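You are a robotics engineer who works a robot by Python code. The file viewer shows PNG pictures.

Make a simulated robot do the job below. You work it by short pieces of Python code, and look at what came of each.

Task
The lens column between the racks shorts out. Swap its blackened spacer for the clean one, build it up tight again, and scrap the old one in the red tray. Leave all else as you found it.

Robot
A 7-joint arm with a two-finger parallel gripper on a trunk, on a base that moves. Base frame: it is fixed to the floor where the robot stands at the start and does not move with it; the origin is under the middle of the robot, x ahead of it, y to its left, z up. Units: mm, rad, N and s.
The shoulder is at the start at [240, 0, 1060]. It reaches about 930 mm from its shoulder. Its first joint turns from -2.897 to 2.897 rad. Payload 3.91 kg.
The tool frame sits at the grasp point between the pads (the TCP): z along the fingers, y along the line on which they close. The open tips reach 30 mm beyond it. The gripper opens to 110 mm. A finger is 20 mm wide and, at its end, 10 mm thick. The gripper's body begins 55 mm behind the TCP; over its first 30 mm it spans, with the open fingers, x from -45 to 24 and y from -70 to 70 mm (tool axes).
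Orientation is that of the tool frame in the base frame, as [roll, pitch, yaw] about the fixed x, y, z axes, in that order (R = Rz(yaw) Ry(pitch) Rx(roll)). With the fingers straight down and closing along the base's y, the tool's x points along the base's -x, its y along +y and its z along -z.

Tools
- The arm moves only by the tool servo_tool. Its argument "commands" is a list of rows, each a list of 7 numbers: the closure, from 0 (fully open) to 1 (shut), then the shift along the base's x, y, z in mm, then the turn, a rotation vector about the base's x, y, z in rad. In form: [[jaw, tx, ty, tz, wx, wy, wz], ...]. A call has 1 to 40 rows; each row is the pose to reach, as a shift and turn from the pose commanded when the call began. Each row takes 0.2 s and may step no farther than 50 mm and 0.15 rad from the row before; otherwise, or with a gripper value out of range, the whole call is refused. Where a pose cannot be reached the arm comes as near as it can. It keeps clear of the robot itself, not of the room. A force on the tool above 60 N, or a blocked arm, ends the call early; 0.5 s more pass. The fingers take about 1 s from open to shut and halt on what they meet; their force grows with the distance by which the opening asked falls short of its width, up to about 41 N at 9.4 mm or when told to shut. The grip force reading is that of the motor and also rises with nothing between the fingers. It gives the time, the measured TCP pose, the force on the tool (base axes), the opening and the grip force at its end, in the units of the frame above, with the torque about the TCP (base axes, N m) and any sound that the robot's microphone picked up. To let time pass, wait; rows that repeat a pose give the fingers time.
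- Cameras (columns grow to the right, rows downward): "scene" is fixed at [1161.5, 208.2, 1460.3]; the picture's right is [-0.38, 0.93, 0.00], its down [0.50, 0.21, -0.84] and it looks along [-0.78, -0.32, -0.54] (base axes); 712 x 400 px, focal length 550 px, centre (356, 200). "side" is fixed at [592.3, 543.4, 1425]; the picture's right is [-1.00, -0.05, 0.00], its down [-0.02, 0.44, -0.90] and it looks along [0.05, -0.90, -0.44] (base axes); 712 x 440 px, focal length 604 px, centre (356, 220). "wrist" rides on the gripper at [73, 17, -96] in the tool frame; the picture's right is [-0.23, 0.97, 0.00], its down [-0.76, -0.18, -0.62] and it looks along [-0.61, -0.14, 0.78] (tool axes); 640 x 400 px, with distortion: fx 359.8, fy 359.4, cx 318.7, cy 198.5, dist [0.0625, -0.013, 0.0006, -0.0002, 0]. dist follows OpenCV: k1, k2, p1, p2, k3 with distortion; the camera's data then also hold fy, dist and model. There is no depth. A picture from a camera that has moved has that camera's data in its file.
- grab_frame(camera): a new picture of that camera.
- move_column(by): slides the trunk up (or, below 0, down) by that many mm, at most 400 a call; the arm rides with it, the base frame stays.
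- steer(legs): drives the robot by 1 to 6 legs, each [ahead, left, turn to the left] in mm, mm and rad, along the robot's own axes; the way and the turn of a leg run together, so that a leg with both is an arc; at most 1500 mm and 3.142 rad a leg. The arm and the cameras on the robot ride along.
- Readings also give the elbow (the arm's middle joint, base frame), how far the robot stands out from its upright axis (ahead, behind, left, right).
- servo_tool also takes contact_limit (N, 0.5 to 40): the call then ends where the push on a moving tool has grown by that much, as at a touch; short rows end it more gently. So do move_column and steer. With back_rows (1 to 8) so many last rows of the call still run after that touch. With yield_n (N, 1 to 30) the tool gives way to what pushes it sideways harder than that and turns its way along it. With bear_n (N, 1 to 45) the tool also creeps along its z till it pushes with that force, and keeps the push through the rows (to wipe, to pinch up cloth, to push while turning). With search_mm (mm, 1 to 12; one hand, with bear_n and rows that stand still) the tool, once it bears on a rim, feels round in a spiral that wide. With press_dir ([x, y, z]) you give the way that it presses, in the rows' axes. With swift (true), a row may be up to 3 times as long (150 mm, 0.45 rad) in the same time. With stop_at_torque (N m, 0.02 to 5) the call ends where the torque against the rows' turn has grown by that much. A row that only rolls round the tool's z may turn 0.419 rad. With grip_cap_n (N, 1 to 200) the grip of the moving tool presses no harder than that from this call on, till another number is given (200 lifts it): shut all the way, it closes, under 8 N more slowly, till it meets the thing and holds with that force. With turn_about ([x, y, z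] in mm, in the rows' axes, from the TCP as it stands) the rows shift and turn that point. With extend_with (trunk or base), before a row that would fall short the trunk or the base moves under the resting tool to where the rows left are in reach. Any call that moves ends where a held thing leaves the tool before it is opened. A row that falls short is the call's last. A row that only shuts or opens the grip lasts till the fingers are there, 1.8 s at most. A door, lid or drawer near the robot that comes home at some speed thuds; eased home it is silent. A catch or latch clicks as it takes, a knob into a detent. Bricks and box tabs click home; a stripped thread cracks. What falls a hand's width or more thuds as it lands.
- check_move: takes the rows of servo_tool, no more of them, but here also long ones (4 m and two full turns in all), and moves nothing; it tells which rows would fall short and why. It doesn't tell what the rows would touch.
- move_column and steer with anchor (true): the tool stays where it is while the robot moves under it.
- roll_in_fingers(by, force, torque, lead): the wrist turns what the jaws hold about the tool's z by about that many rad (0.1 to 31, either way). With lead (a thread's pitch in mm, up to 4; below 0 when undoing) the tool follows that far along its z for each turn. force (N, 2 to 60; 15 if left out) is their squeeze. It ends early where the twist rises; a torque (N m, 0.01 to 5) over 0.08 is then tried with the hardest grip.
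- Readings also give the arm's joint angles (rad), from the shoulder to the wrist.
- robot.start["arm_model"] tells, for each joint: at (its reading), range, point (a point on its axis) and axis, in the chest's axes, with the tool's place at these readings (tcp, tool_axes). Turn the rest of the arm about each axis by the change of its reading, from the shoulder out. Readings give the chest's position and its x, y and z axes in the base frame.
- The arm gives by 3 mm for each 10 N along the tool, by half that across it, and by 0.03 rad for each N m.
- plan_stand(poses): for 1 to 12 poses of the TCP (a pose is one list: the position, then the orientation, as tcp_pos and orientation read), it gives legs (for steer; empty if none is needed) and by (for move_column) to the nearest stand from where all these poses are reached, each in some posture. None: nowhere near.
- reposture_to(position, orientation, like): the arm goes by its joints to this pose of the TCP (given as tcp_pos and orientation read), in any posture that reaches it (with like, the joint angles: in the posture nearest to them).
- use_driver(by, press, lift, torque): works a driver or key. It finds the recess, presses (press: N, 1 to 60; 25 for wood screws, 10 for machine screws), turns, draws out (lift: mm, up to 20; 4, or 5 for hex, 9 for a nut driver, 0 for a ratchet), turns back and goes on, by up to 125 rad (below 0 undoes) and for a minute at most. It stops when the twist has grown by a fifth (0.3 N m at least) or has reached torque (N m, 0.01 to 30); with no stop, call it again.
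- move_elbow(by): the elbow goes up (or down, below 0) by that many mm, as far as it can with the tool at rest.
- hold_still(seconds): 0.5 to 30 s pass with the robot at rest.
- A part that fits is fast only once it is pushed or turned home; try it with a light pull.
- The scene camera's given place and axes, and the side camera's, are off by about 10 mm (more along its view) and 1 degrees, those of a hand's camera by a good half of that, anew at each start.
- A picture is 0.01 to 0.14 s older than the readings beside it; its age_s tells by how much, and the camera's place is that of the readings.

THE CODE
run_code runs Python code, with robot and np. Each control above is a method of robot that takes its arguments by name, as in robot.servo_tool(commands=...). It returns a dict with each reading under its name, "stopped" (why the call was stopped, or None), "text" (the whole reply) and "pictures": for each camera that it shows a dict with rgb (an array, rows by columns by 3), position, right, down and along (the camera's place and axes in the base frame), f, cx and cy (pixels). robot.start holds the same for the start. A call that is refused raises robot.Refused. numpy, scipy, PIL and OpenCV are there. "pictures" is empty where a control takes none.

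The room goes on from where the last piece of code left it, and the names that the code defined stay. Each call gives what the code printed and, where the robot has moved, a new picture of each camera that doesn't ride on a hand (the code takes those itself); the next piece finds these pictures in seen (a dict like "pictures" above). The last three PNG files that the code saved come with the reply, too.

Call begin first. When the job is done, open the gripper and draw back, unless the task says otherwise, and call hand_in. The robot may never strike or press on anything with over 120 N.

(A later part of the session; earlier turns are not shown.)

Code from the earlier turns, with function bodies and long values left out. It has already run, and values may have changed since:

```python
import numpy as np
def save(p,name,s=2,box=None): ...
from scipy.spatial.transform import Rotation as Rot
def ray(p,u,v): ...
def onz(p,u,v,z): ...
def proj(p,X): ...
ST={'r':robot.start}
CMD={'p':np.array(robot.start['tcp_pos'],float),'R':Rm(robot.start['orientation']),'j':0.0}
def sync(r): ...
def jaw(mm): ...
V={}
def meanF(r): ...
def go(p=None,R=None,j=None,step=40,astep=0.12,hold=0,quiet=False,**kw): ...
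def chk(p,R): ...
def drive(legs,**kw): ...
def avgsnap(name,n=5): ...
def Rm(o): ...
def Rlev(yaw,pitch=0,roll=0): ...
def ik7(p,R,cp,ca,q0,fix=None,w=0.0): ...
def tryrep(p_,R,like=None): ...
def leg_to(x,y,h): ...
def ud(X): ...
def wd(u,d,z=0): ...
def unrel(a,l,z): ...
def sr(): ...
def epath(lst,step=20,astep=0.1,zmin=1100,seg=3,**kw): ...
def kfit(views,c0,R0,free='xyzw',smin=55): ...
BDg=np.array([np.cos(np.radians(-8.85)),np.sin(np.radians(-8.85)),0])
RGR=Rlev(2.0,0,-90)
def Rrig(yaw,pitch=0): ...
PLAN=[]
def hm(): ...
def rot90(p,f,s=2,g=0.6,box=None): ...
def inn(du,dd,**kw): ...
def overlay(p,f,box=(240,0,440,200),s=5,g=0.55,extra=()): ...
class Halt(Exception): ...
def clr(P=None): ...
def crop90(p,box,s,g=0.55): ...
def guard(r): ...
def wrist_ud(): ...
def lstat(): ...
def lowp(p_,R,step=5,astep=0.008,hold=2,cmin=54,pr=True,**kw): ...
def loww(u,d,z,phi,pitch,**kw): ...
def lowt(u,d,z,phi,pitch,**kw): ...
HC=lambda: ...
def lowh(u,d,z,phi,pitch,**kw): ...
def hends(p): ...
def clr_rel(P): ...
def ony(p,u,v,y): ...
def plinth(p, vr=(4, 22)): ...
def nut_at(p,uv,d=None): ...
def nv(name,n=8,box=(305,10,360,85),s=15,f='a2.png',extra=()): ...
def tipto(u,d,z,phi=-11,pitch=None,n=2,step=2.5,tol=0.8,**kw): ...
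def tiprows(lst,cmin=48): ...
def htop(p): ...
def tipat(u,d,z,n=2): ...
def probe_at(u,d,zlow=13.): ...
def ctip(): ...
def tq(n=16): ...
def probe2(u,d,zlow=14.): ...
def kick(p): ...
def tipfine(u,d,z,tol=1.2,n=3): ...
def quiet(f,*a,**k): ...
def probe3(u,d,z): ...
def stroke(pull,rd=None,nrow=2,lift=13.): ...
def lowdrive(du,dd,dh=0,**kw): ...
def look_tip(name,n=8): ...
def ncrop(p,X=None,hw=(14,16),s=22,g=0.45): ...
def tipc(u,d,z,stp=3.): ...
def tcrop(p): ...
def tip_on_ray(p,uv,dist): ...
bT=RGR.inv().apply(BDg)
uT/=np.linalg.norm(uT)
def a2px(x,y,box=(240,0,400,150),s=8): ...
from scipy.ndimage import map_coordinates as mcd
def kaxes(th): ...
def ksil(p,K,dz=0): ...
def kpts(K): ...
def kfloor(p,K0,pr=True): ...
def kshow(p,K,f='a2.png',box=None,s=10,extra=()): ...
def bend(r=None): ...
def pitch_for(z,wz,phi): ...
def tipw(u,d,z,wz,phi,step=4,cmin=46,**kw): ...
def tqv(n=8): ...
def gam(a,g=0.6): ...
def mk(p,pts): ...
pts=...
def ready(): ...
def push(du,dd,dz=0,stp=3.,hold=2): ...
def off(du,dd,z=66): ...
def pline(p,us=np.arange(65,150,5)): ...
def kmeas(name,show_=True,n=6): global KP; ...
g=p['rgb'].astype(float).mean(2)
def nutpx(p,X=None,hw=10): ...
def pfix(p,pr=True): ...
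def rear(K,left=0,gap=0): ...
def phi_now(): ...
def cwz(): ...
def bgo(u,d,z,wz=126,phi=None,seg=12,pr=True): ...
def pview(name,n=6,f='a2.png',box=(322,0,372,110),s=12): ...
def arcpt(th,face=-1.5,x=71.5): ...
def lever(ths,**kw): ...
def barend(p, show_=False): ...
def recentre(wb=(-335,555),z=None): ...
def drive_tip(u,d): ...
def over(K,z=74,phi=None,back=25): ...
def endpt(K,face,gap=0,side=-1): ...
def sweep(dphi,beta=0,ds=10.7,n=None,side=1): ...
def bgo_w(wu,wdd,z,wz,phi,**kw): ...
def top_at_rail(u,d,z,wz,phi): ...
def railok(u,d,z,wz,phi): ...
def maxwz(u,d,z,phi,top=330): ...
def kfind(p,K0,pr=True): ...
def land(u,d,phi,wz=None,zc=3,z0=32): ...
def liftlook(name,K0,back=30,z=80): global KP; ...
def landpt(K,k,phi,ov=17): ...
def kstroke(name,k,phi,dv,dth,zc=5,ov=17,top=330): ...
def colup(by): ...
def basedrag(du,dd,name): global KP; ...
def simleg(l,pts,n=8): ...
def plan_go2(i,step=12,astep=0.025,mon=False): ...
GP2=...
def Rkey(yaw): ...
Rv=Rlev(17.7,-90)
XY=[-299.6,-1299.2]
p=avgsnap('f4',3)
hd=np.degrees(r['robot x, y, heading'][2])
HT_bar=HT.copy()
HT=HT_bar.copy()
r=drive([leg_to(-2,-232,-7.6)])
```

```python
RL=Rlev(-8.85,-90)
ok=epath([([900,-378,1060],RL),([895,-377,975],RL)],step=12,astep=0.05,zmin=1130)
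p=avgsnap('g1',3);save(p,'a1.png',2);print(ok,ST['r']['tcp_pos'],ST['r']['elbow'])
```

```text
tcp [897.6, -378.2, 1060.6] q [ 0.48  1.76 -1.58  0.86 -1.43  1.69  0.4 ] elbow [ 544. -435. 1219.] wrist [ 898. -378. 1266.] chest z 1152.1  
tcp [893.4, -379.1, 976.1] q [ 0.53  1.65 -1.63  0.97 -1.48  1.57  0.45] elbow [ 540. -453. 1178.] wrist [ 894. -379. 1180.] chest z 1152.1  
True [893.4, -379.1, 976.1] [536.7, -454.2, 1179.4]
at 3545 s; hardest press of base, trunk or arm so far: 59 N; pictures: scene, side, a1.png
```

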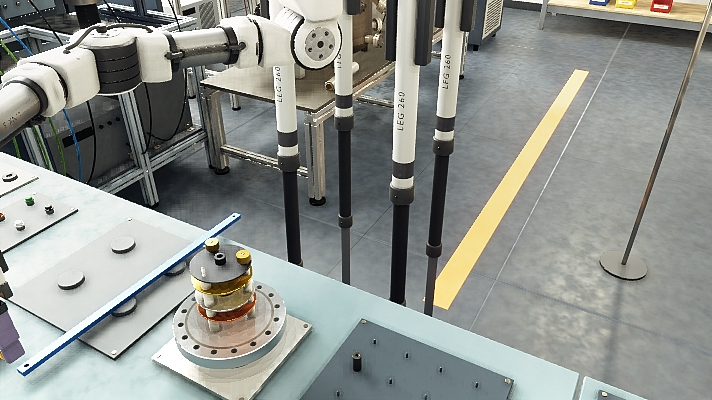

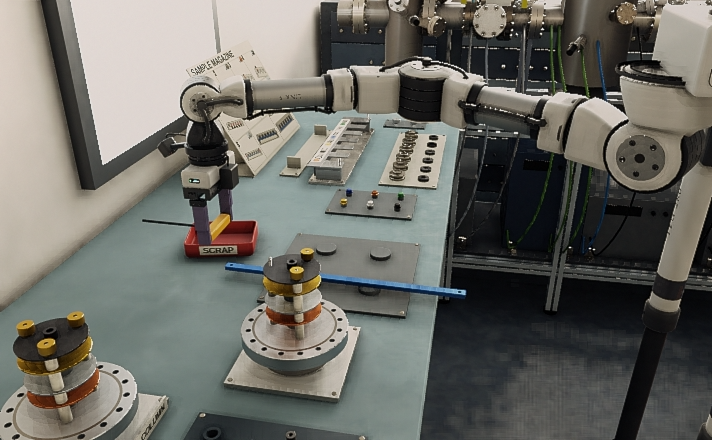

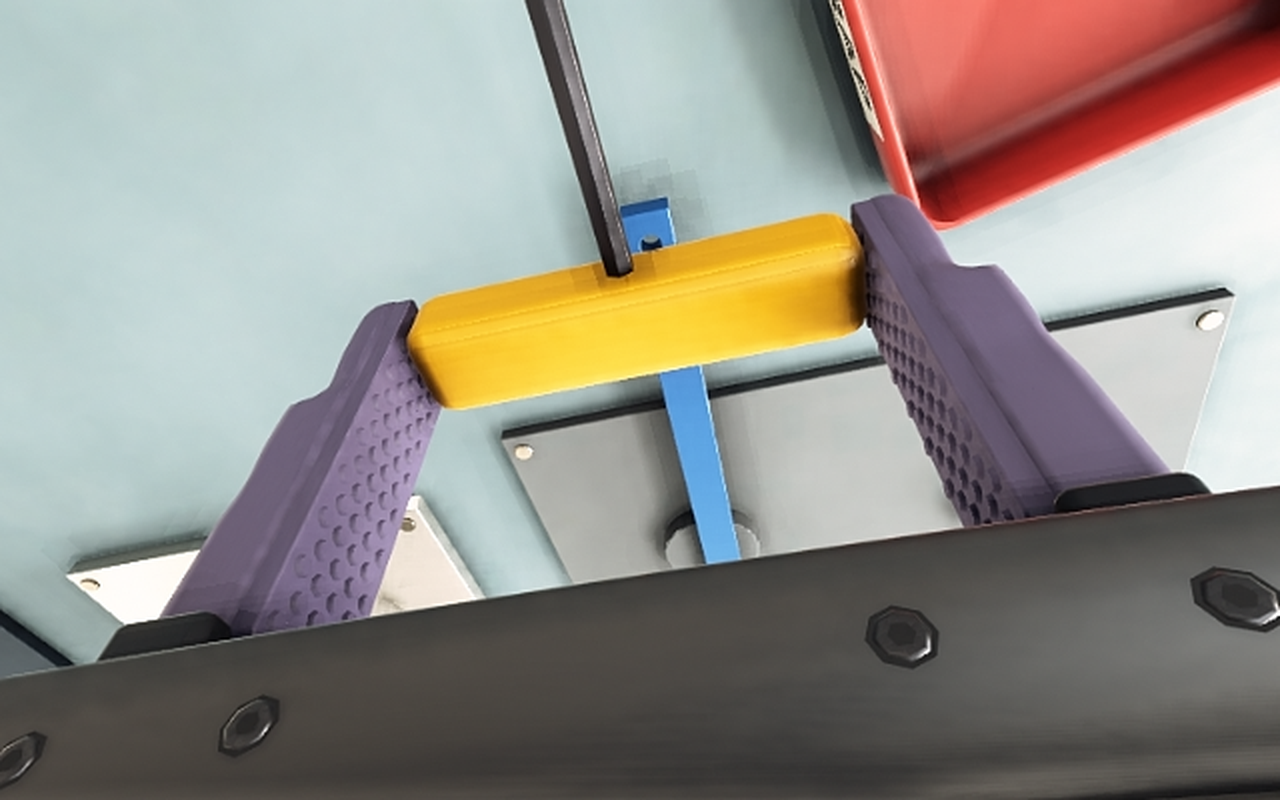

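```python
def barline(p,vr=(0,290),pr=True):
    a=p['rgb'].astype(float);B=a[...,2]-a[...,0];out=[];cam=np.array(p['position'])
    for v in range(*vr):
        k=np.nonzero((B[v,280:420]>70)&(a[v,280:420,2]>a[v,280:420,1]+25))[0]
        if len(k)<10 or k.max()-k.min()>len(k)+1: continue
        i0,i1=280+k.min(),280+k.max();row=a[v,:,0];ins=np.median(row[i0+2:i1-1]);lo,ro=row[i0-3],row[i1+3]
        if abs(lo-ins)<40 or abs(ro-ins)<40 or a[v,i0-3,2]<120 or a[v,i1+3,2]<120: continue
        e0=i0+2.5-np.clip((row[i0-2:i0+3]-lo)/(ins-lo),0,1).sum();e1=i1-2.5+np.clip((row[i1-2:i1+3]-ro)/(ins-ro),0,1).sum()
        def bp(u,z):
            o,d=ray(p,u,v);return o+d*(z-o[2])/d[2]
        L_,R_=bp(e0,882),bp(e1,882);nrm=np.array([-BDg[1],BDg[0],0])
        if (cam-L_)@nrm>0: L_=bp(e0,874)
        if (cam-R_)@nrm<0: R_=bp(e1,874)
        out.append([((L_+R_)/2-B0)@BDg,(L_-B0)@nrm,(R_-B0)@nrm])
    out=np.array(out);k=np.abs(out[:,1]-out[:,2]-np.median(out[:,1]-out[:,2]))<0.8;o=out[k];c=np.polyfit(o[:,0]-376,(o[:,1]+o[:,2])/2,1)
    if pr: print('n',k.sum(),'range',o[:,0].min().round(),o[:,0].max().round(),'left at 376: %.2f yaw %.2f width %.2f'%(c[1],-8.85+np.degrees(c[0]),np.median(o[:,1]-o[:,2])))
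    return c
B0=np.array([469.1,-308.8,882.]);BN_=np.array([-BDg[1],BDg[0],0])
c=barline(p)
for uv in[(622/2-.5,216/2-.5),(668/2-.5,210/2-.5)]:
    X=onz(p,*uv,882);print('end corner',X,((X-B0)@BDg).round(1),((X-B0)@BN_).round(1))
kf=kfit([p],p['tcp']-[0,0,23],Rkey(-8.85));print(kf,Rm(p['ori']).inv().apply(kf[0]-p['tcp']).round(1),p['ori'])
zk=kf[0][2]
for uv in[(546/2-.5,0),(619/2-.5,268/2-.5)]: print(Rm(p['ori']).inv().apply(onz(p,*uv,zk)-p['tcp']).round(2))
```

```text
n 7 range 410.0 418.0 left at 376: 1.11 yaw -15.23 width 13.10
end corner [ 883.5 -370.6  882. ] 419.0 2.7
end corner [ 880.4 -383.2  882. ] 417.8 -10.2
(array([ 894.1, -378.5,  954.7]), np.float64(0.6), np.float64(0.43)) [ 0.6 -0.8 21.4] [ 3.139  0.    -0.15 ]
[54.81 -0.75 21.4 ]
[11.19 -0.94 21.4 ]
at 3545 s; hardest press of base, trunk or arm so far: 59 N; pictures: none, as the robot has not moved
```

```python
for v in(105,110,190,200,220,240,270): print(v,p['rgb'][v,305:378:2,0].tolist())
print(p['rgb'][220,340:350])
save(p,'a1.png',8,box=(280,80,400,290))
```

```text
105 [97, 109, 103, 38, 38, 37, 33, 35, 29, 27, 40, 58, 73, 80, 103, 120, 145, 144, 153, 152, 156, 158, 158, 162, 171, 177, 179, 184, 184, 185, 182, 185, 185, 185, 186, 187, 185]
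110 [100, 88, 101, 92, 70, 67, 66, 68, 69, 68, 69, 69, 70, 72, 74, 184, 131, 143, 150, 152, 159, 162, 164, 167, 169, 170, 178, 183, 183, 186, 186, 189, 189, 188, 188, 189, 187]
190 [244, 216, 182, 124, 125, 122, 121, 119, 113, 113, 112, 108, 98, 98, 88, 87, 88, 87, 86, 86, 87, 87, 84, 154, 95, 99, 98, 93, 96, 90, 92, 90, 93, 95, 85, 73, 49]
200 [109, 98, 80, 71, 61, 54, 49, 44, 45, 44, 29, 21, 16, 7, 109, 86, 87, 89, 87, 87, 88, 88, 88, 86, 180, 102, 121, 139, 144, 153, 156, 162, 164, 174, 177, 182, 181]
220 [165, 164, 164, 162, 161, 160, 157, 145, 133, 121, 115, 107, 98, 91, 86, 84, 77, 97, 93, 94, 95, 93, 93, 94, 93, 93, 154, 114, 130, 144, 150, 155, 160, 163, 167, 177, 177]
240 [168, 168, 169, 168, 168, 166, 164, 164, 162, 155, 147, 135, 123, 117, 101, 100, 96, 87, 72, 121, 100, 98, 98, 98, 98, 98, 98, 99, 158, 111, 130, 144, 149, 155, 162, 165, 168]
270 [172, 172, 173, 172, 171, 169, 168, 167, 163, 146, 127, 113, 85, 81, 63, 164, 165, 159, 149, 126, 103, 74, 43, 123, 109, 108, 109, 109, 109, 108, 109, 122, 118, 142, 153, 166, 190]
[[ 94 164 226]
 [ 93 164 225]
 [ 94 164 226]
 [ 94 164 227]
 [ 94 164 226]
 [ 95 166 228]
 [ 94 165 227]
 [ 93 164 226]
 [ 93 165 226]
 [ 93 165 226]]
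at 3545 s; hardest press of base, trunk or arm so far: 59 N; pictures: a1.png
```

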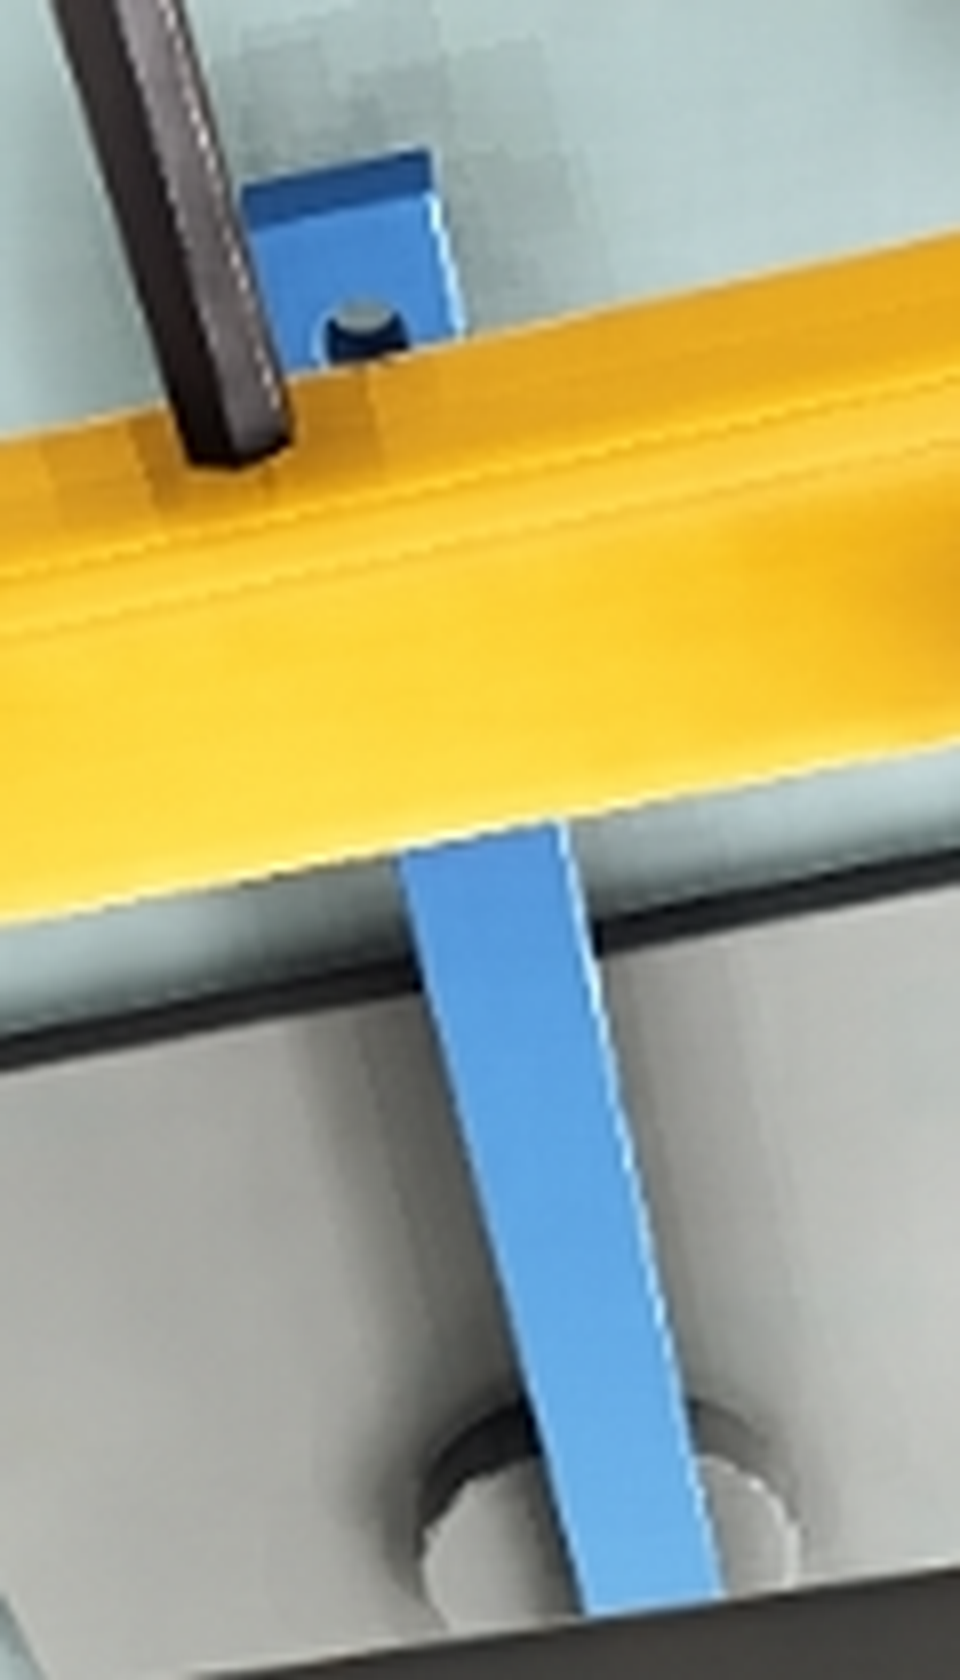

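```python
def barline(p,vr=(0,290),pr=True):
    a=p['rgb'].astype(float);B=a[...,2]-a[...,0];out=[];cam=np.array(p['position'])
    def bp(u,v,z):
        o,d=ray(p,u,v);return o+d*(z-o[2])/d[2]
    for v in range(*vr):
        k=np.nonzero((B[v,270:420]>60)&(a[v,270:420,2]>a[v,270:420,1]+20))[0]
        if len(k)<10 or k.max()-k.min()>len(k)+1: continue
        i0,i1=270+k.min(),270+k.max();row=a[v,:,2];ins=np.median(row[i0+2:i1-1]);lo,ro=row[i0-3],row[i1+4]
        if ins-lo<45 or ins-ro<45 or B[v,i0-3]<-25 or B[v,i1+4]<-25 or ins<170: continue
        e0=i0+2.5-np.clip((row[i0-2:i0+3]-lo)/(ins-lo),0,1).sum();e1=i1-2.5+np.clip((row[i1-2:i1+4]-ro)/(ins-ro),0,1).sum()
        L_,R_=bp(e0,v,882),bp(e1,v,882)
        if (cam-L_)@BN_>0: L_=bp(e0,v,874)
        if (cam-R_)@BN_<0: R_=bp(e1,v,874)
        out.append([((L_+R_)/2-B0)@BDg,(L_-B0)@BN_,(R_-B0)@BN_])
    out=np.array(out);k=np.abs(out[:,1]-out[:,2]-np.median(out[:,1]-out[:,2]))<0.8;o=out[k];c=np.polyfit(o[:,0]-376,(o[:,1]+o[:,2])/2,1)
    if pr: print('n',k.sum(),'range',o[:,0].min().round(),o[:,0].max().round(),'left at 376: %.2f yaw %.2f width %.2f'%(c[1],-8.85+np.degrees(c[0]),np.median(o[:,1]-o[:,2])))
    return c
c=barline(p)
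def keyinfo(p):
    kf=kfit([p],p['tcp']-[0,0,22],Rkey(-8.85));X=kf[0]-B0;print('handle s %.1f left %.2f z %.1f yaw %.2f'%(X@BDg,X@BN_,kf[0][2],-8.85+kf[1]),'tcp s %.1f left %.2f z %.1f yaw %.2f'%((p['tcp']-B0)@BDg,(p['tcp']-B0)@BN_,p['tcp'][2],np.degrees(p['ori'][2])));return kf
TG=B0+376*BDg+c[1]*BN_
ok=epath([([TG[0],TG[1],945],RL),([TG[0],TG[1],925],RL)],step=6,astep=0.05,zmin=1100)
p=avgsnap('g2',3);save(p,'a1.png',2);c2=barline(p);keyinfo(p)
```

```text
n 96 range 259.0 412.0 left at 376: -3.27 yaw -9.39 width 13.79
tcp [840.1, -370.0, 946.9] q [ 0.7   1.63 -1.65  1.3  -1.5   1.51  0.62] elbow [ 503. -501. 1170.] wrist [ 840. -370. 1151.] chest z 1152.1  
tcp [840.4, -369.0, 927.6] q [ 0.7   1.6  -1.67  1.3  -1.52  1.49  0.62] elbow [ 504. -501. 1160.] wrist [ 840. -370. 1131.] chest z 1152.1  
n 90 range 267.0 338.0 left at 376: -1.98 yaw -9.40 width 13.65
handle s 375.4 left -2.27 z 905.3 yaw -8.25 tcp s 376.1 left -2.36 z 927.6 yaw -8.48
at 3550 s; hardest press of base, trunk or arm so far: 59 N; pictures: scene, side, a1.png
```

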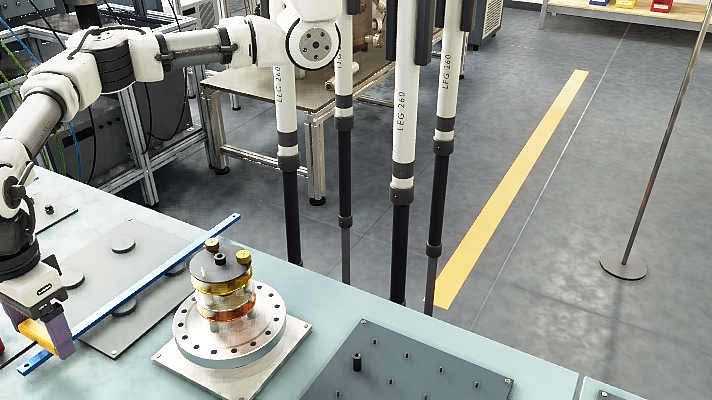

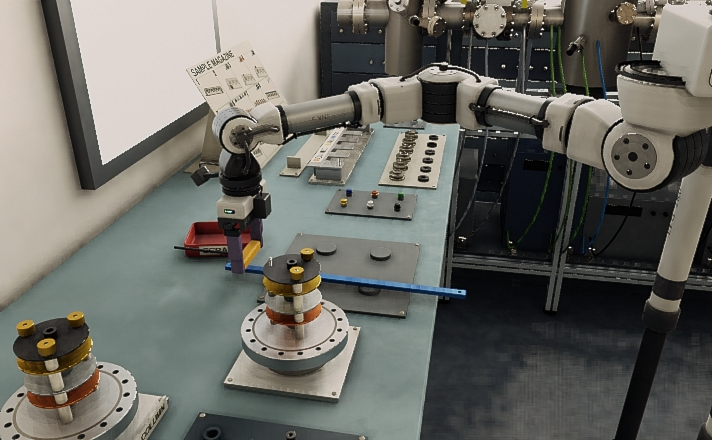

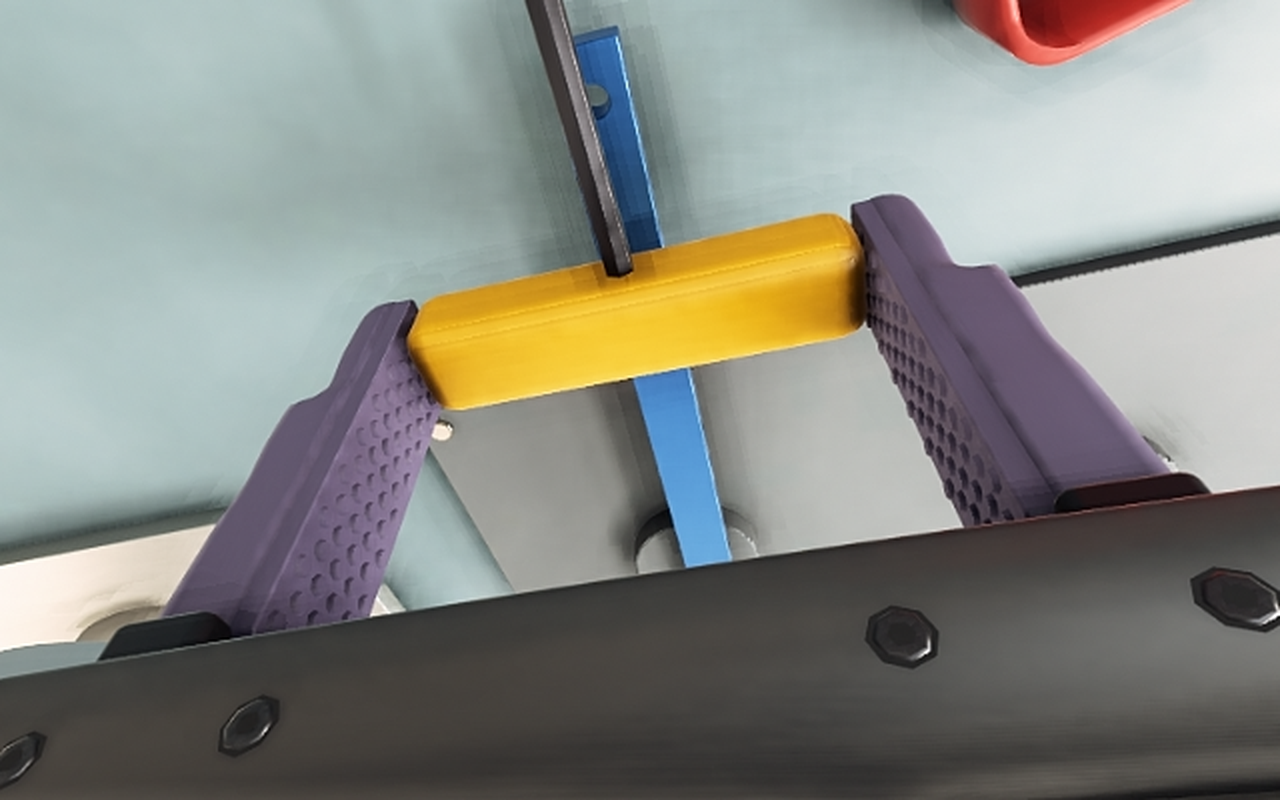

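```python
RL2=Rlev(-9.6,-90);TG=B0+376*BDg-2.6*BN_
for z in(918,915,913.3):
    r=go([TG[0],TG[1],z],RL2,step=1.5,astep=0.01,hold=4,quiet=True);guard(r);print(z,r['tcp_pos'],meanF(r))
p=avgsnap('g3',3);save(p,'a1.png',2);c3=barline(p);keyinfo(p)
for uv in[(546/2-.5,0),(619/2-.5,268/2-.5)]: X=onz(p,*uv,p['tcp'][2]-22.7)-B0;print((X@BDg).round(1),(X@BN_).round(2))
```

```text
918 [839.1, -369.3, 920.7] [ 0.06 -0.26 -0.77]
915 [839.4, -369.6, 917.4] [ 0.1   0.01 -0.83]
913.3 [839.6, -370.4, 915.1] [ 0.04  0.15 -0.49]
n 90 range 282.0 348.0 left at 376: -3.20 yaw -9.30 width 13.56
handle s 375.5 left -4.08 z 893.3 yaw -9.25 tcp s 375.6 left -3.87 z 915.1 yaw -9.51
429.6 -4.66
385.7 -3.91
at 3555 s; hardest press of base, trunk or arm so far: 59 N; pictures: scene, side, a1.png
```

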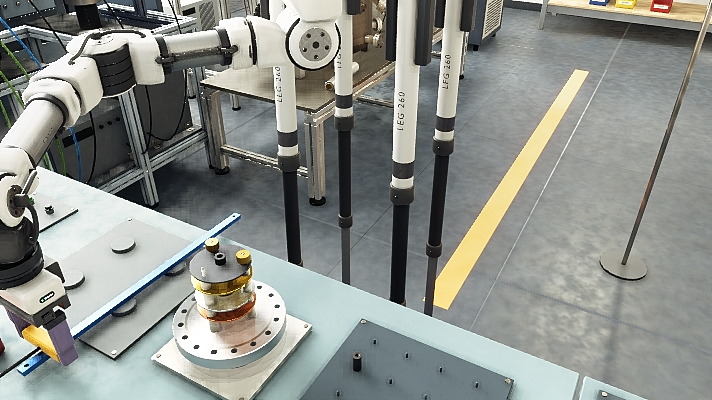

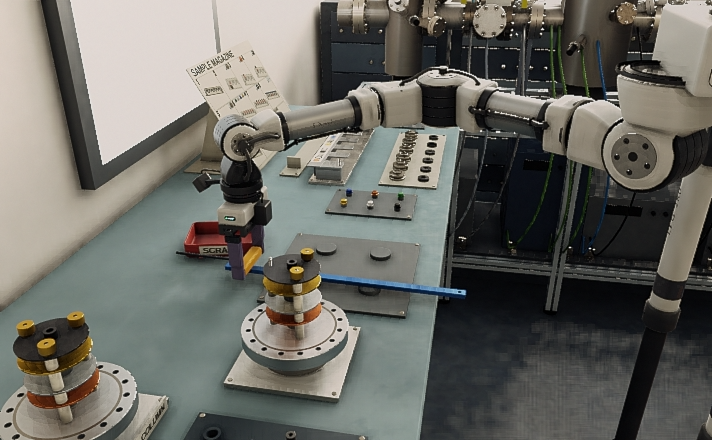

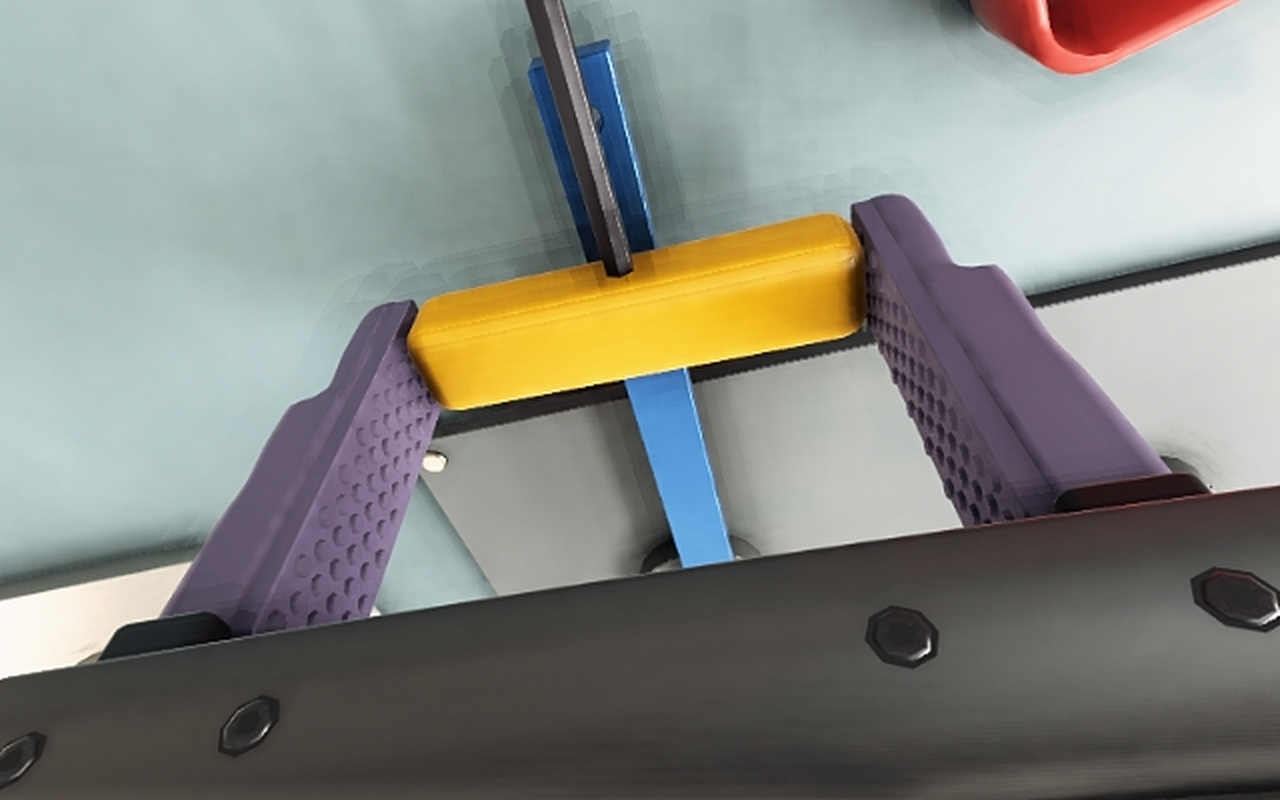

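```python
def barend_side():
    a=np.mean([robot.grab_frame(camera='side')['pictures']['side']['rgb'].astype(float) for i in range(3)],0);w=np.clip(a[280:306,440:462,2]-a[280:306,440:462,0]-50,0,None);return round((w.sum(1)@np.arange(280,306))/w.sum(),2)
print('ref',barend_side());TG=B0+376*BDg-1.8*BN_
for z in(912.3,911.5,910.8,910.2):
    r=go([TG[0],TG[1],z],RL2,step=0.5,astep=0.01,hold=4,quiet=True);guard(r);print(z,r['tcp_pos'],meanF(r),barend_side())
    if r['tcp_pos'][2]<912.9: break
p=avgsnap('g4',3);c3=barline(p);keyinfo(p)
```

```text
ref 291.02
912.3 [838.6, -368.2, 914.0] [-0.13 -0.06 -0.66] 290.98
911.5 [838.6, -368.2, 914.1] [ 0.04  0.24 -0.47] 290.98
910.8 [839.5, -369.3, 913.3] [-0.11 -0.02  0.01] 292.45
910.2 [839.5, -369.2, 913.3] [-0.07 -0.13  0.57] 292.48
n 89 range 285.0 349.0 left at 376: -2.93 yaw -9.37 width 13.68
handle s 376.2 left -2.56 z 891.2 yaw -9.35 tcp s 375.3 left -2.70 z 913.3 yaw -9.51
at 3560 s; hardest press of base, trunk or arm so far: 59 N; pictures: scene, side
```

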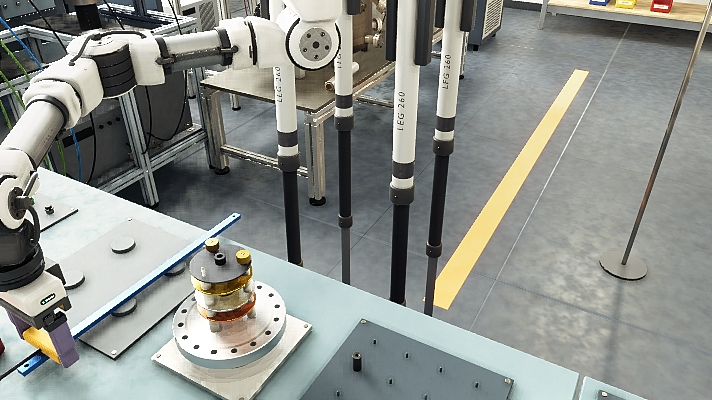

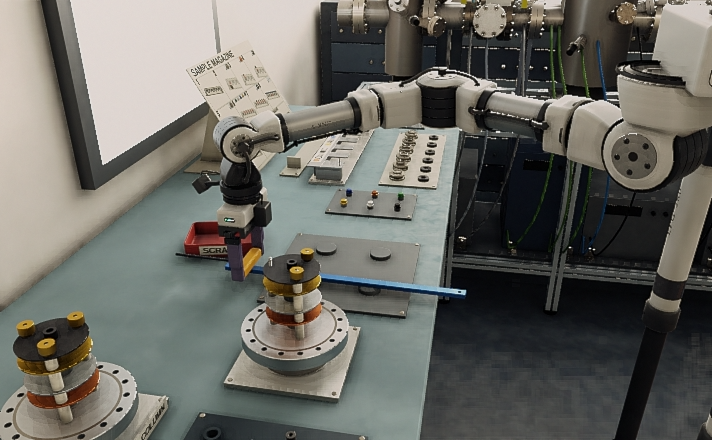

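```python
r=go([TG[0],TG[1],910.7],RL2,step=0.5,astep=0.01,hold=3,quiet=True);print(r['tcp_pos'],meanF(r))
rows=[[jaw(w),0,0,0,0,0,0] for w in(80,83,85,87,90,94,98,98,98)]
r=robot.servo_tool(commands=rows);ST['r']=r;CMD['j']=jaw(98);print(r['opening'],meanF(r),r['tcp_pos'])
p=avgsnap('g5',3);c3=barline(p);keyinfo(p)
r=go([TG[0],TG[1],950],RL2,step=3,hold=2,quiet=True);guard(r)
p=avgsnap('g6',3);save(p,'a1.png',2);c3=barline(p)
kf=kfit([p],[TG[0],TG[1],890],Rkey(-8.85));X=kf[0]-B0;print(X@BDg,X@BN_,kf)
```

```text
[839.5, -369.2, 913.3] [0.25 0.09 0.74]
97.9 [ 0.15 -0.18  0.  ] [839.5, -369.3, 913.2]
n 89 range 285.0 349.0 left at 376: -2.86 yaw -9.33 width 13.68
handle s 376.5 left -2.71 z 892.1 yaw -9.45 tcp s 375.3 left -2.79 z 913.2 yaw -9.51
n 136 range 237.0 352.0 left at 376: -2.55 yaw -9.40 width 13.62
374.84774050059974 -1.8524150709437839 (array([ 839.2, -368.3,  889.8]), np.float64(-0.3), np.float64(0.5))
at 3567 s; hardest press of base, trunk or arm so far: 59 N; pictures: scene, side, a1.png
```

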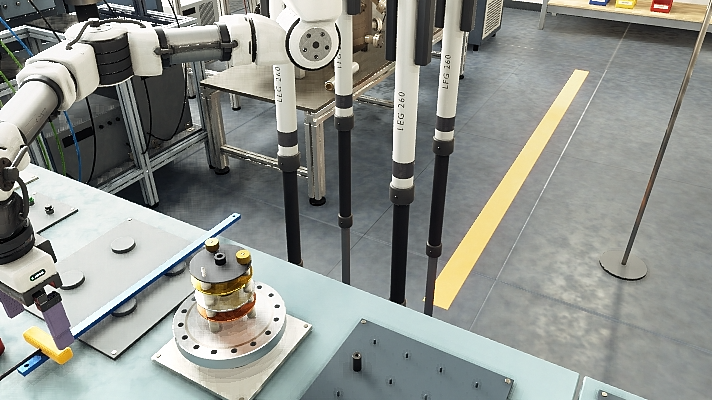

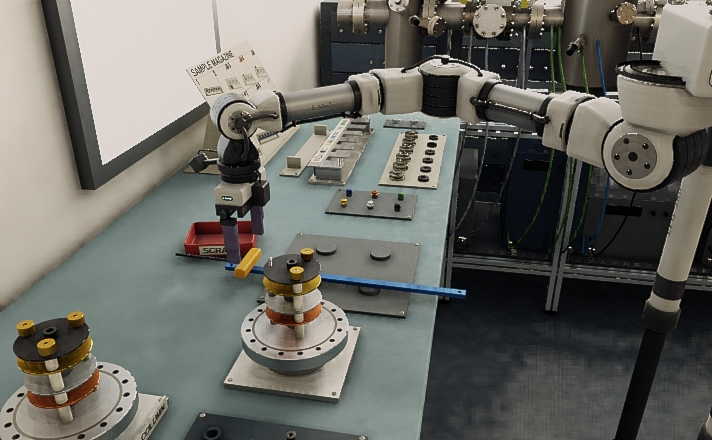

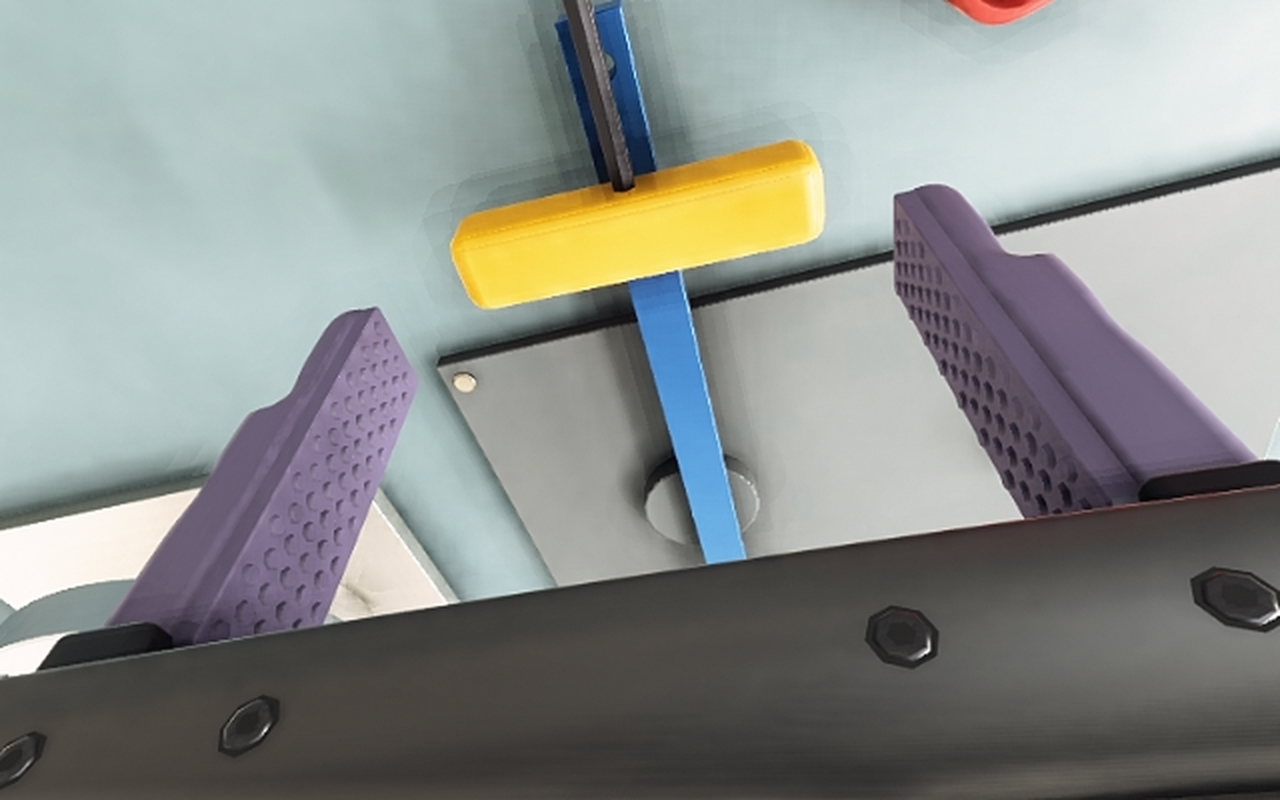

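```python
ok=epath([([860,-372,1000],RL2),([900,-378,1000],Rlev(-9.4,-60))],step=12,astep=0.06,zmin=1130)
p=avgsnap('g7',4);save(p,'a1.png',2);c3=barline(p)
kf=kfit([p],[TG[0],TG[1],890],Rkey(-8.85));X=kf[0]-B0;print(X@BDg,X@BN_,kf)
g=p['rgb'].astype(float).mean(2);pts=[]
for s_ in range(425,522,4):
    ls=np.arange(-12,6,0.1);uv=np.array([proj(p,B0+s_*BDg+l*BN_+[0,0,8]) for l in ls]);pr_=mcd(g,[uv[:,1],uv[:,0]],order=1);bg=np.minimum(pr_[:10].mean(),pr_[-10:].mean());k=np.nonzero(pr_<(bg+pr_.min())/2)[0]
    pts.append((s_,(ls[k.min()]+ls[k.max()])/2,ls[k.max()]-ls[k.min()],bg-pr_.min()))
print(np.round(pts,1).tolist())
```

```text
tcp [857.6, -371.9, 1001.6] q [ 0.64  1.7  -1.61  1.18 -1.44  1.59  0.58] elbow [ 515. -484. 1195.] wrist [ 859. -372. 1205.] chest z 1152.1  
tcp [898.7, -380.4, 1001.3] q [ 0.81  1.68 -1.61  1.51 -1.83  1.16  0.82] elbow [ 476. -527. 1189.] wrist [ 798. -363. 1180.] chest z 1151.1  
Traceback (most recent call last):
  File "code405", line 2, in <module>
    p=avgsnap('g7',4);save(p,'a1.png',2);c3=barline(p)
                                            ~~~~~~~^^^
  File "code401", line 15, in barline
    out=np.array(out);k=np.abs(out[:,1]-out[:,2]-np.median(out[:,1]-out[:,2]))<0.8;o=out[k];c=np.polyfit(o[:,0]-376,(o[:,1]+o[:,2])/2,1)
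                               ~~~^^^^^
IndexError: too many indices for array: array is 1-dimensional, but 2 were indexed
at 3572 s; hardest press of base, trunk or arm so far: 59 N; pictures: scene, side, a1.png
```

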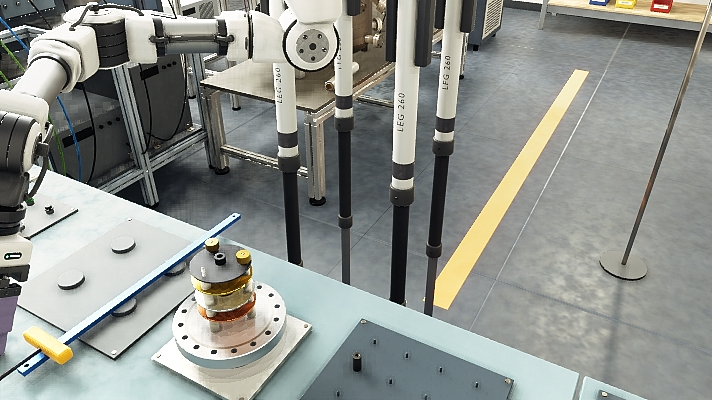

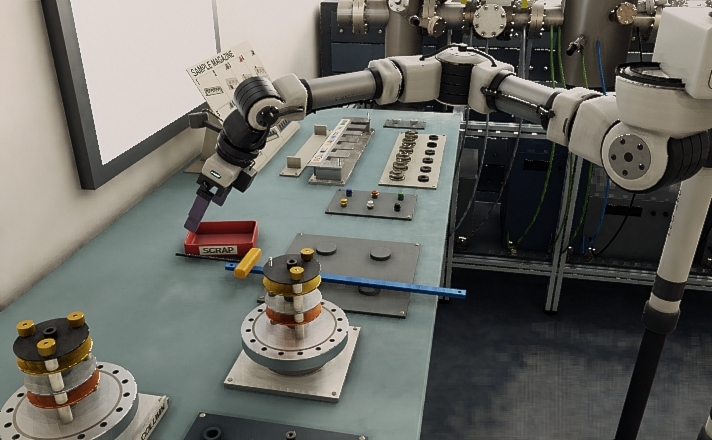

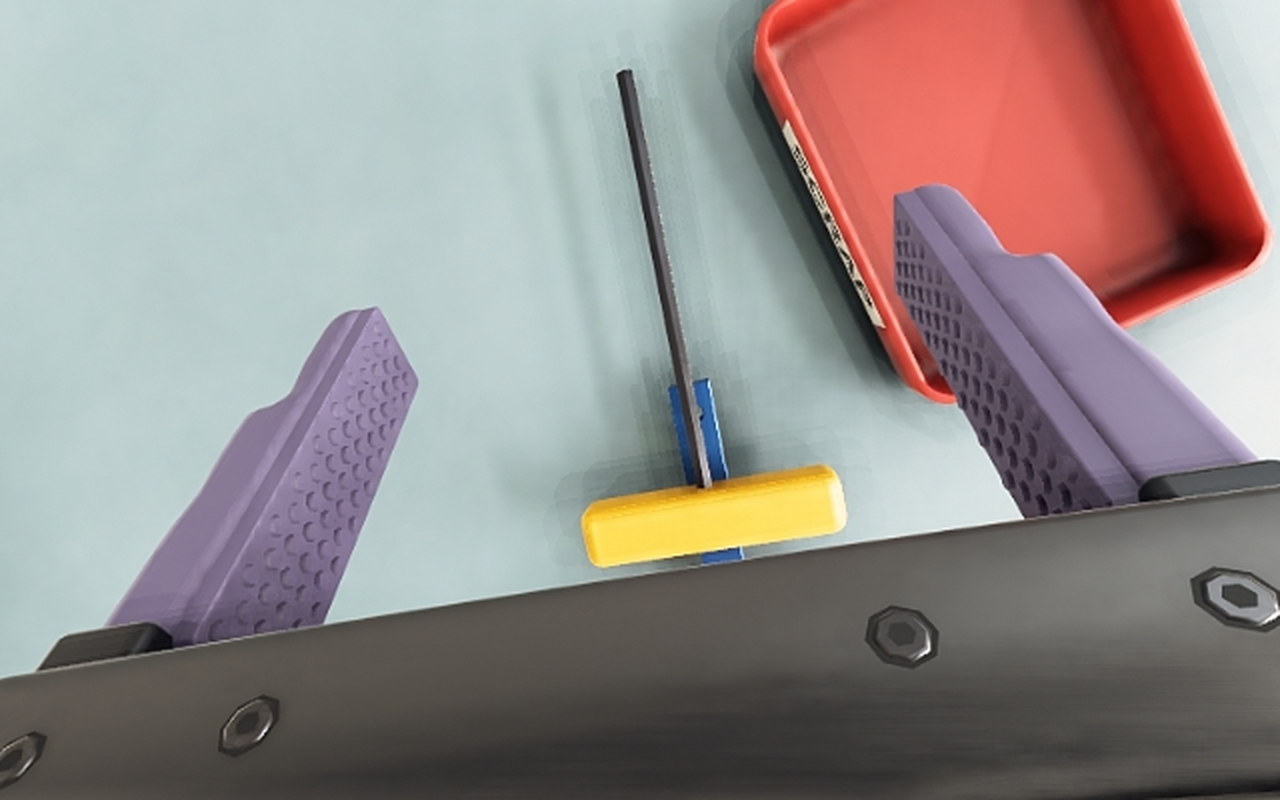

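```python
kf=kfit([p],[TG[0],TG[1],890],Rkey(-8.85));X=kf[0]-B0;print(X@BDg,X@BN_,kf)
for nm,uv,z in[('tip',(625,71),890),('root',(706,487),890),('barL',(669,385),882),('barR',(709,379),882)]:
    X=onz(p,uv[0]/2-.5,uv[1]/2-.5,z)-B0;print(nm,(X@BDg).round(1),(X@BN_).round(2))
for uv in[(757,25),(935,400),(1270,245)]: print('tray',onz(p,uv[0]/2-.5,uv[1]/2-.5,895))
print(GP2)
```

```text
374.96431848843696 -3.251132187716061 (array([ 839.1, -369.7,  889.1]), np.float64(-0.1), np.float64(0.35))
tip 517.5 -5.04
root 385.3 -4.07
barL 420.0 1.94
barR 419.5 -11.6
tray [ 974.8 -433.   895. ]
tray [ 854.1 -447.3  895. ]
tray [ 866.3 -540.1  895. ]
(array([ 468.4, -308.9,  877.8]), Rotation.from_matrix(array([[ 0.02279425, -0.0078626 ,  0.99970926],
                            [ 0.99973568, -0.00282141, -0.02281704],
                            [ 0.003     ,  0.99996511,  0.00779621]])), [-515.7, -240.3, -0.155], 1007.9, [0.557, 1.752, -2.126, 1.56, -0.281, -0.909, -2.419])
at 3572 s; hardest press of base, trunk or arm so far: 59 N; pictures: none, as the robot has not moved
```

```python
TRAY=np.array([920.5,-486.5]) 
ok=epath([([800,-365,1110],Rlev(-9.4,-60))],step=20,astep=0.08,zmin=1130)
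r=drive([leg_to(-517,-246,-8.3)]);guard(r)
hd=np.degrees(r['robot x, y, heading'][2]);r=go(j=jaw(26),hold=5,quiet=True)
tg=unrel(880,75,1075);RG2=Rot.from_euler('z',-0.5,degrees=True)*RGR
q,e,P=ik7(tg,RG2,r['chest position'],r['chest axes'],PLAN[0][3],w=5.);print(q.round(2),e,P[3].round(0))
r=tryrep(tg,RG2,like=q);guard(r);sr()
```

```text
tcp [798.9, -364.4, 1112.1] q [ 1.02  1.85 -1.42  1.84 -1.68  1.31  0.93] elbow [ 408. -560. 1256.] wrist [ 698. -347. 1289.] chest z 1151.1  
base [-521.1, -240.0, -0.15] tcp [275.7, -396.9, 1112.3] elbow [-118.2, -586.4, 1251.8] stop None
[ 0.75  1.95 -2.06  2.   -0.21 -1.04 -2.44] 0.030655550262074817 [ -51. -528. 1269.]
[359.1, -297.7, 1074.5] [0.752, 1.955, -2.068, 2.0, -0.218, -1.04, -2.44] elbow [-51.2, -528.6, 1271.4] chest z 1151.6 None
q [ 0.75  1.96 -2.07  2.   -0.22 -1.04 -2.44] sh [ 238.   -5. 1152.] el [ 508. -215. 1271.] wr [ 678.   38. 1076.] tcp [ 880.   74. 1076.] tip(u,d,z) [ 1120. -1284.  1073.]
at 3589 s; hardest press of base, trunk or arm so far: 59 N; pictures: scene, side
```

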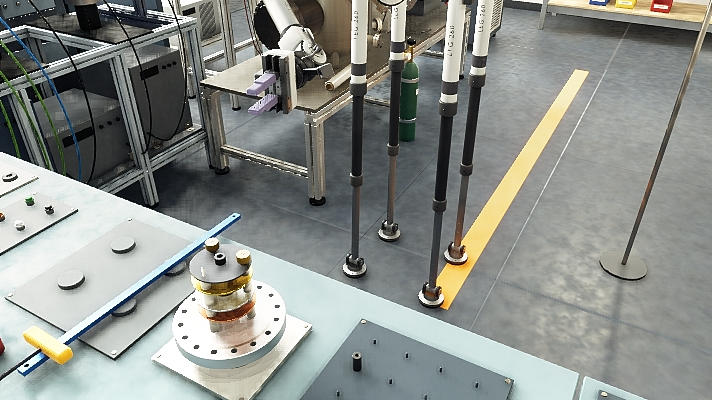

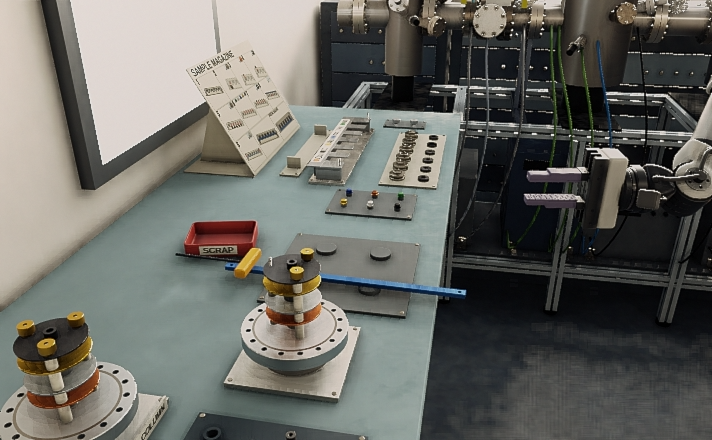

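```python
r=robot.move_column(by=-144);guard(r);sync(r)
BD2=np.array([np.cos(np.radians(-9.35)),np.sin(np.radians(-9.35)),0]);G3=np.array([469.2,-308.2,877.9])
r=go(G3-55*BD2,RG2,step=8,astep=0.02,hold=4,quiet=True);guard(r);print(r['tcp_pos'],r['orientation']);sr()
p=avgsnap('h1',3);rot90(p,'a1.png',s=4,box=(200,0,400,300));print(V['b4']['tcp'],V['b4']['ori'])
```

```text
[413.7, -298.7, 877.0] [1.569, 0.002, 1.595]
q [ 0.64  1.8  -2.13  1.76 -0.31 -0.98 -2.42] sh [ 240.   -6. 1007.] el [ 543. -192. 1071.] wr [733.  46. 877.] tcp [935.  81. 877.] tip(u,d,z) [ 1175. -1287.   875.]  
[ 414.3 -300.6  876.9] [1.572 0.001 1.546]
at 3594 s; hardest press of base, trunk or arm so far: 59 N; pictures: scene, side, a1.png
```

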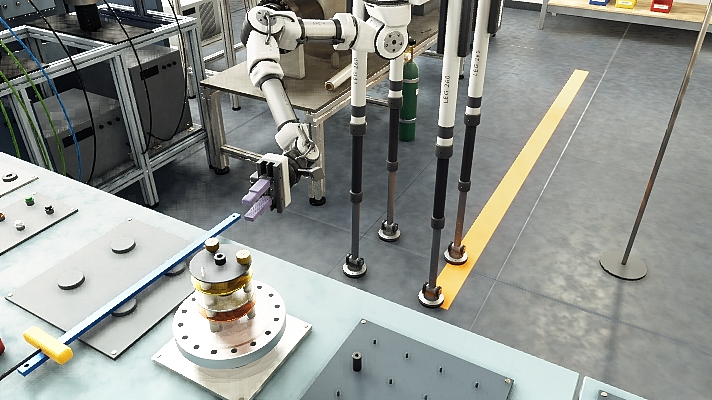

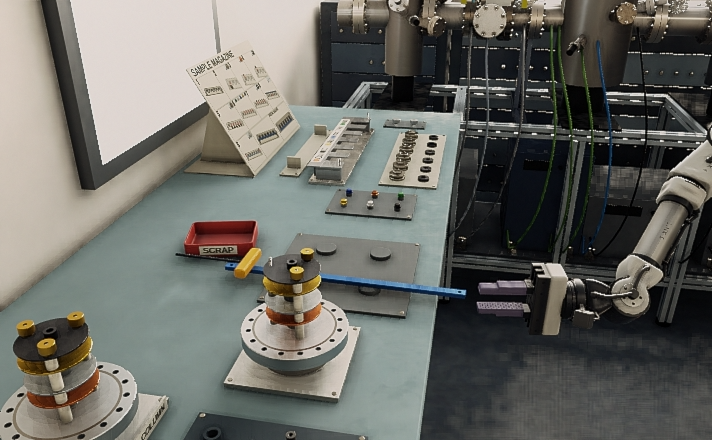

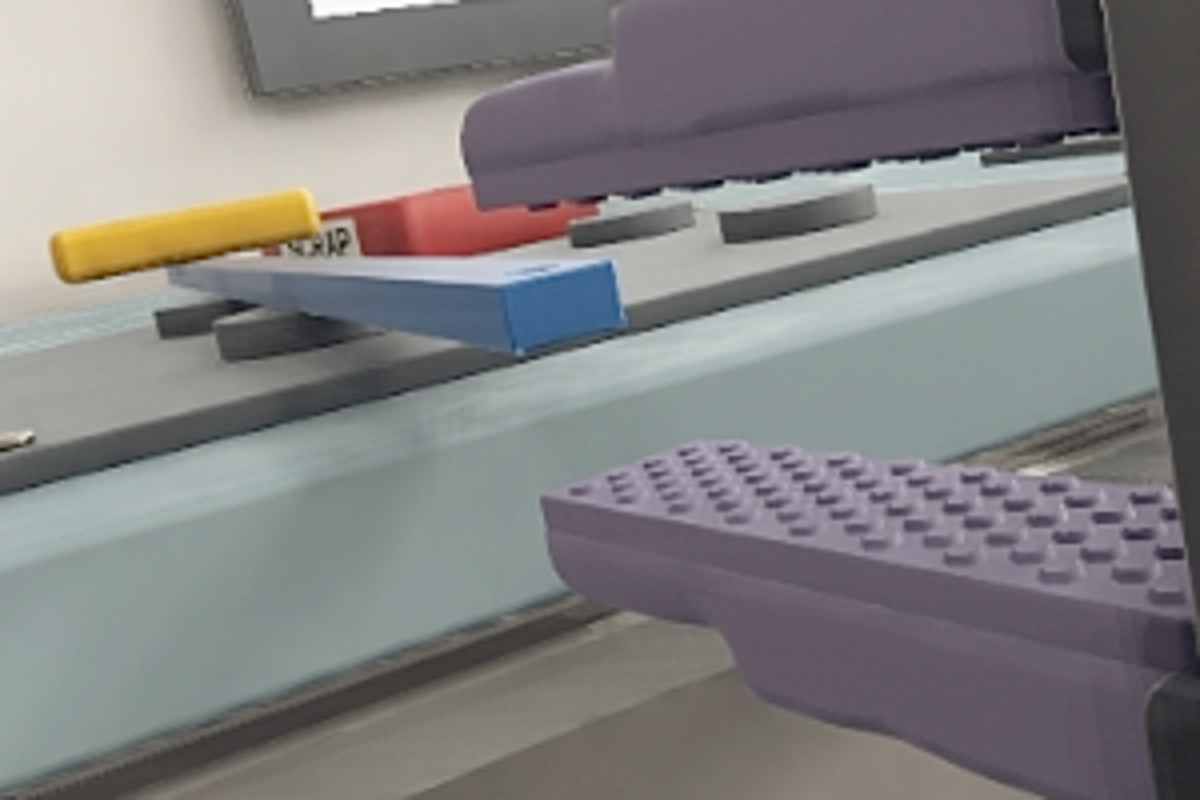

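```python
r=go(G3,RG2,step=4,astep=0.02,hold=4,quiet=True);guard(r);print(r['tcp_pos'],r['orientation'],meanF(r))
r=go(j=jaw(14),hold=5,quiet=True);print(r['opening'],r['tcp_pos'],meanF(r))
p=avgsnap('h2',3);rot90(p,'a1.png',s=4,box=(200,0,400,300))
```

```text
[468.9, -308.3, 877.1] [1.569, 0.002, 1.595] [ 0.12 -0.27 -0.03]
14.1 [468.9, -308.3, 877.2] [-0.04  0.04  0.03]
at 3600 s; hardest press of base, trunk or arm so far: 59 N; pictures: scene, side, a1.png
```

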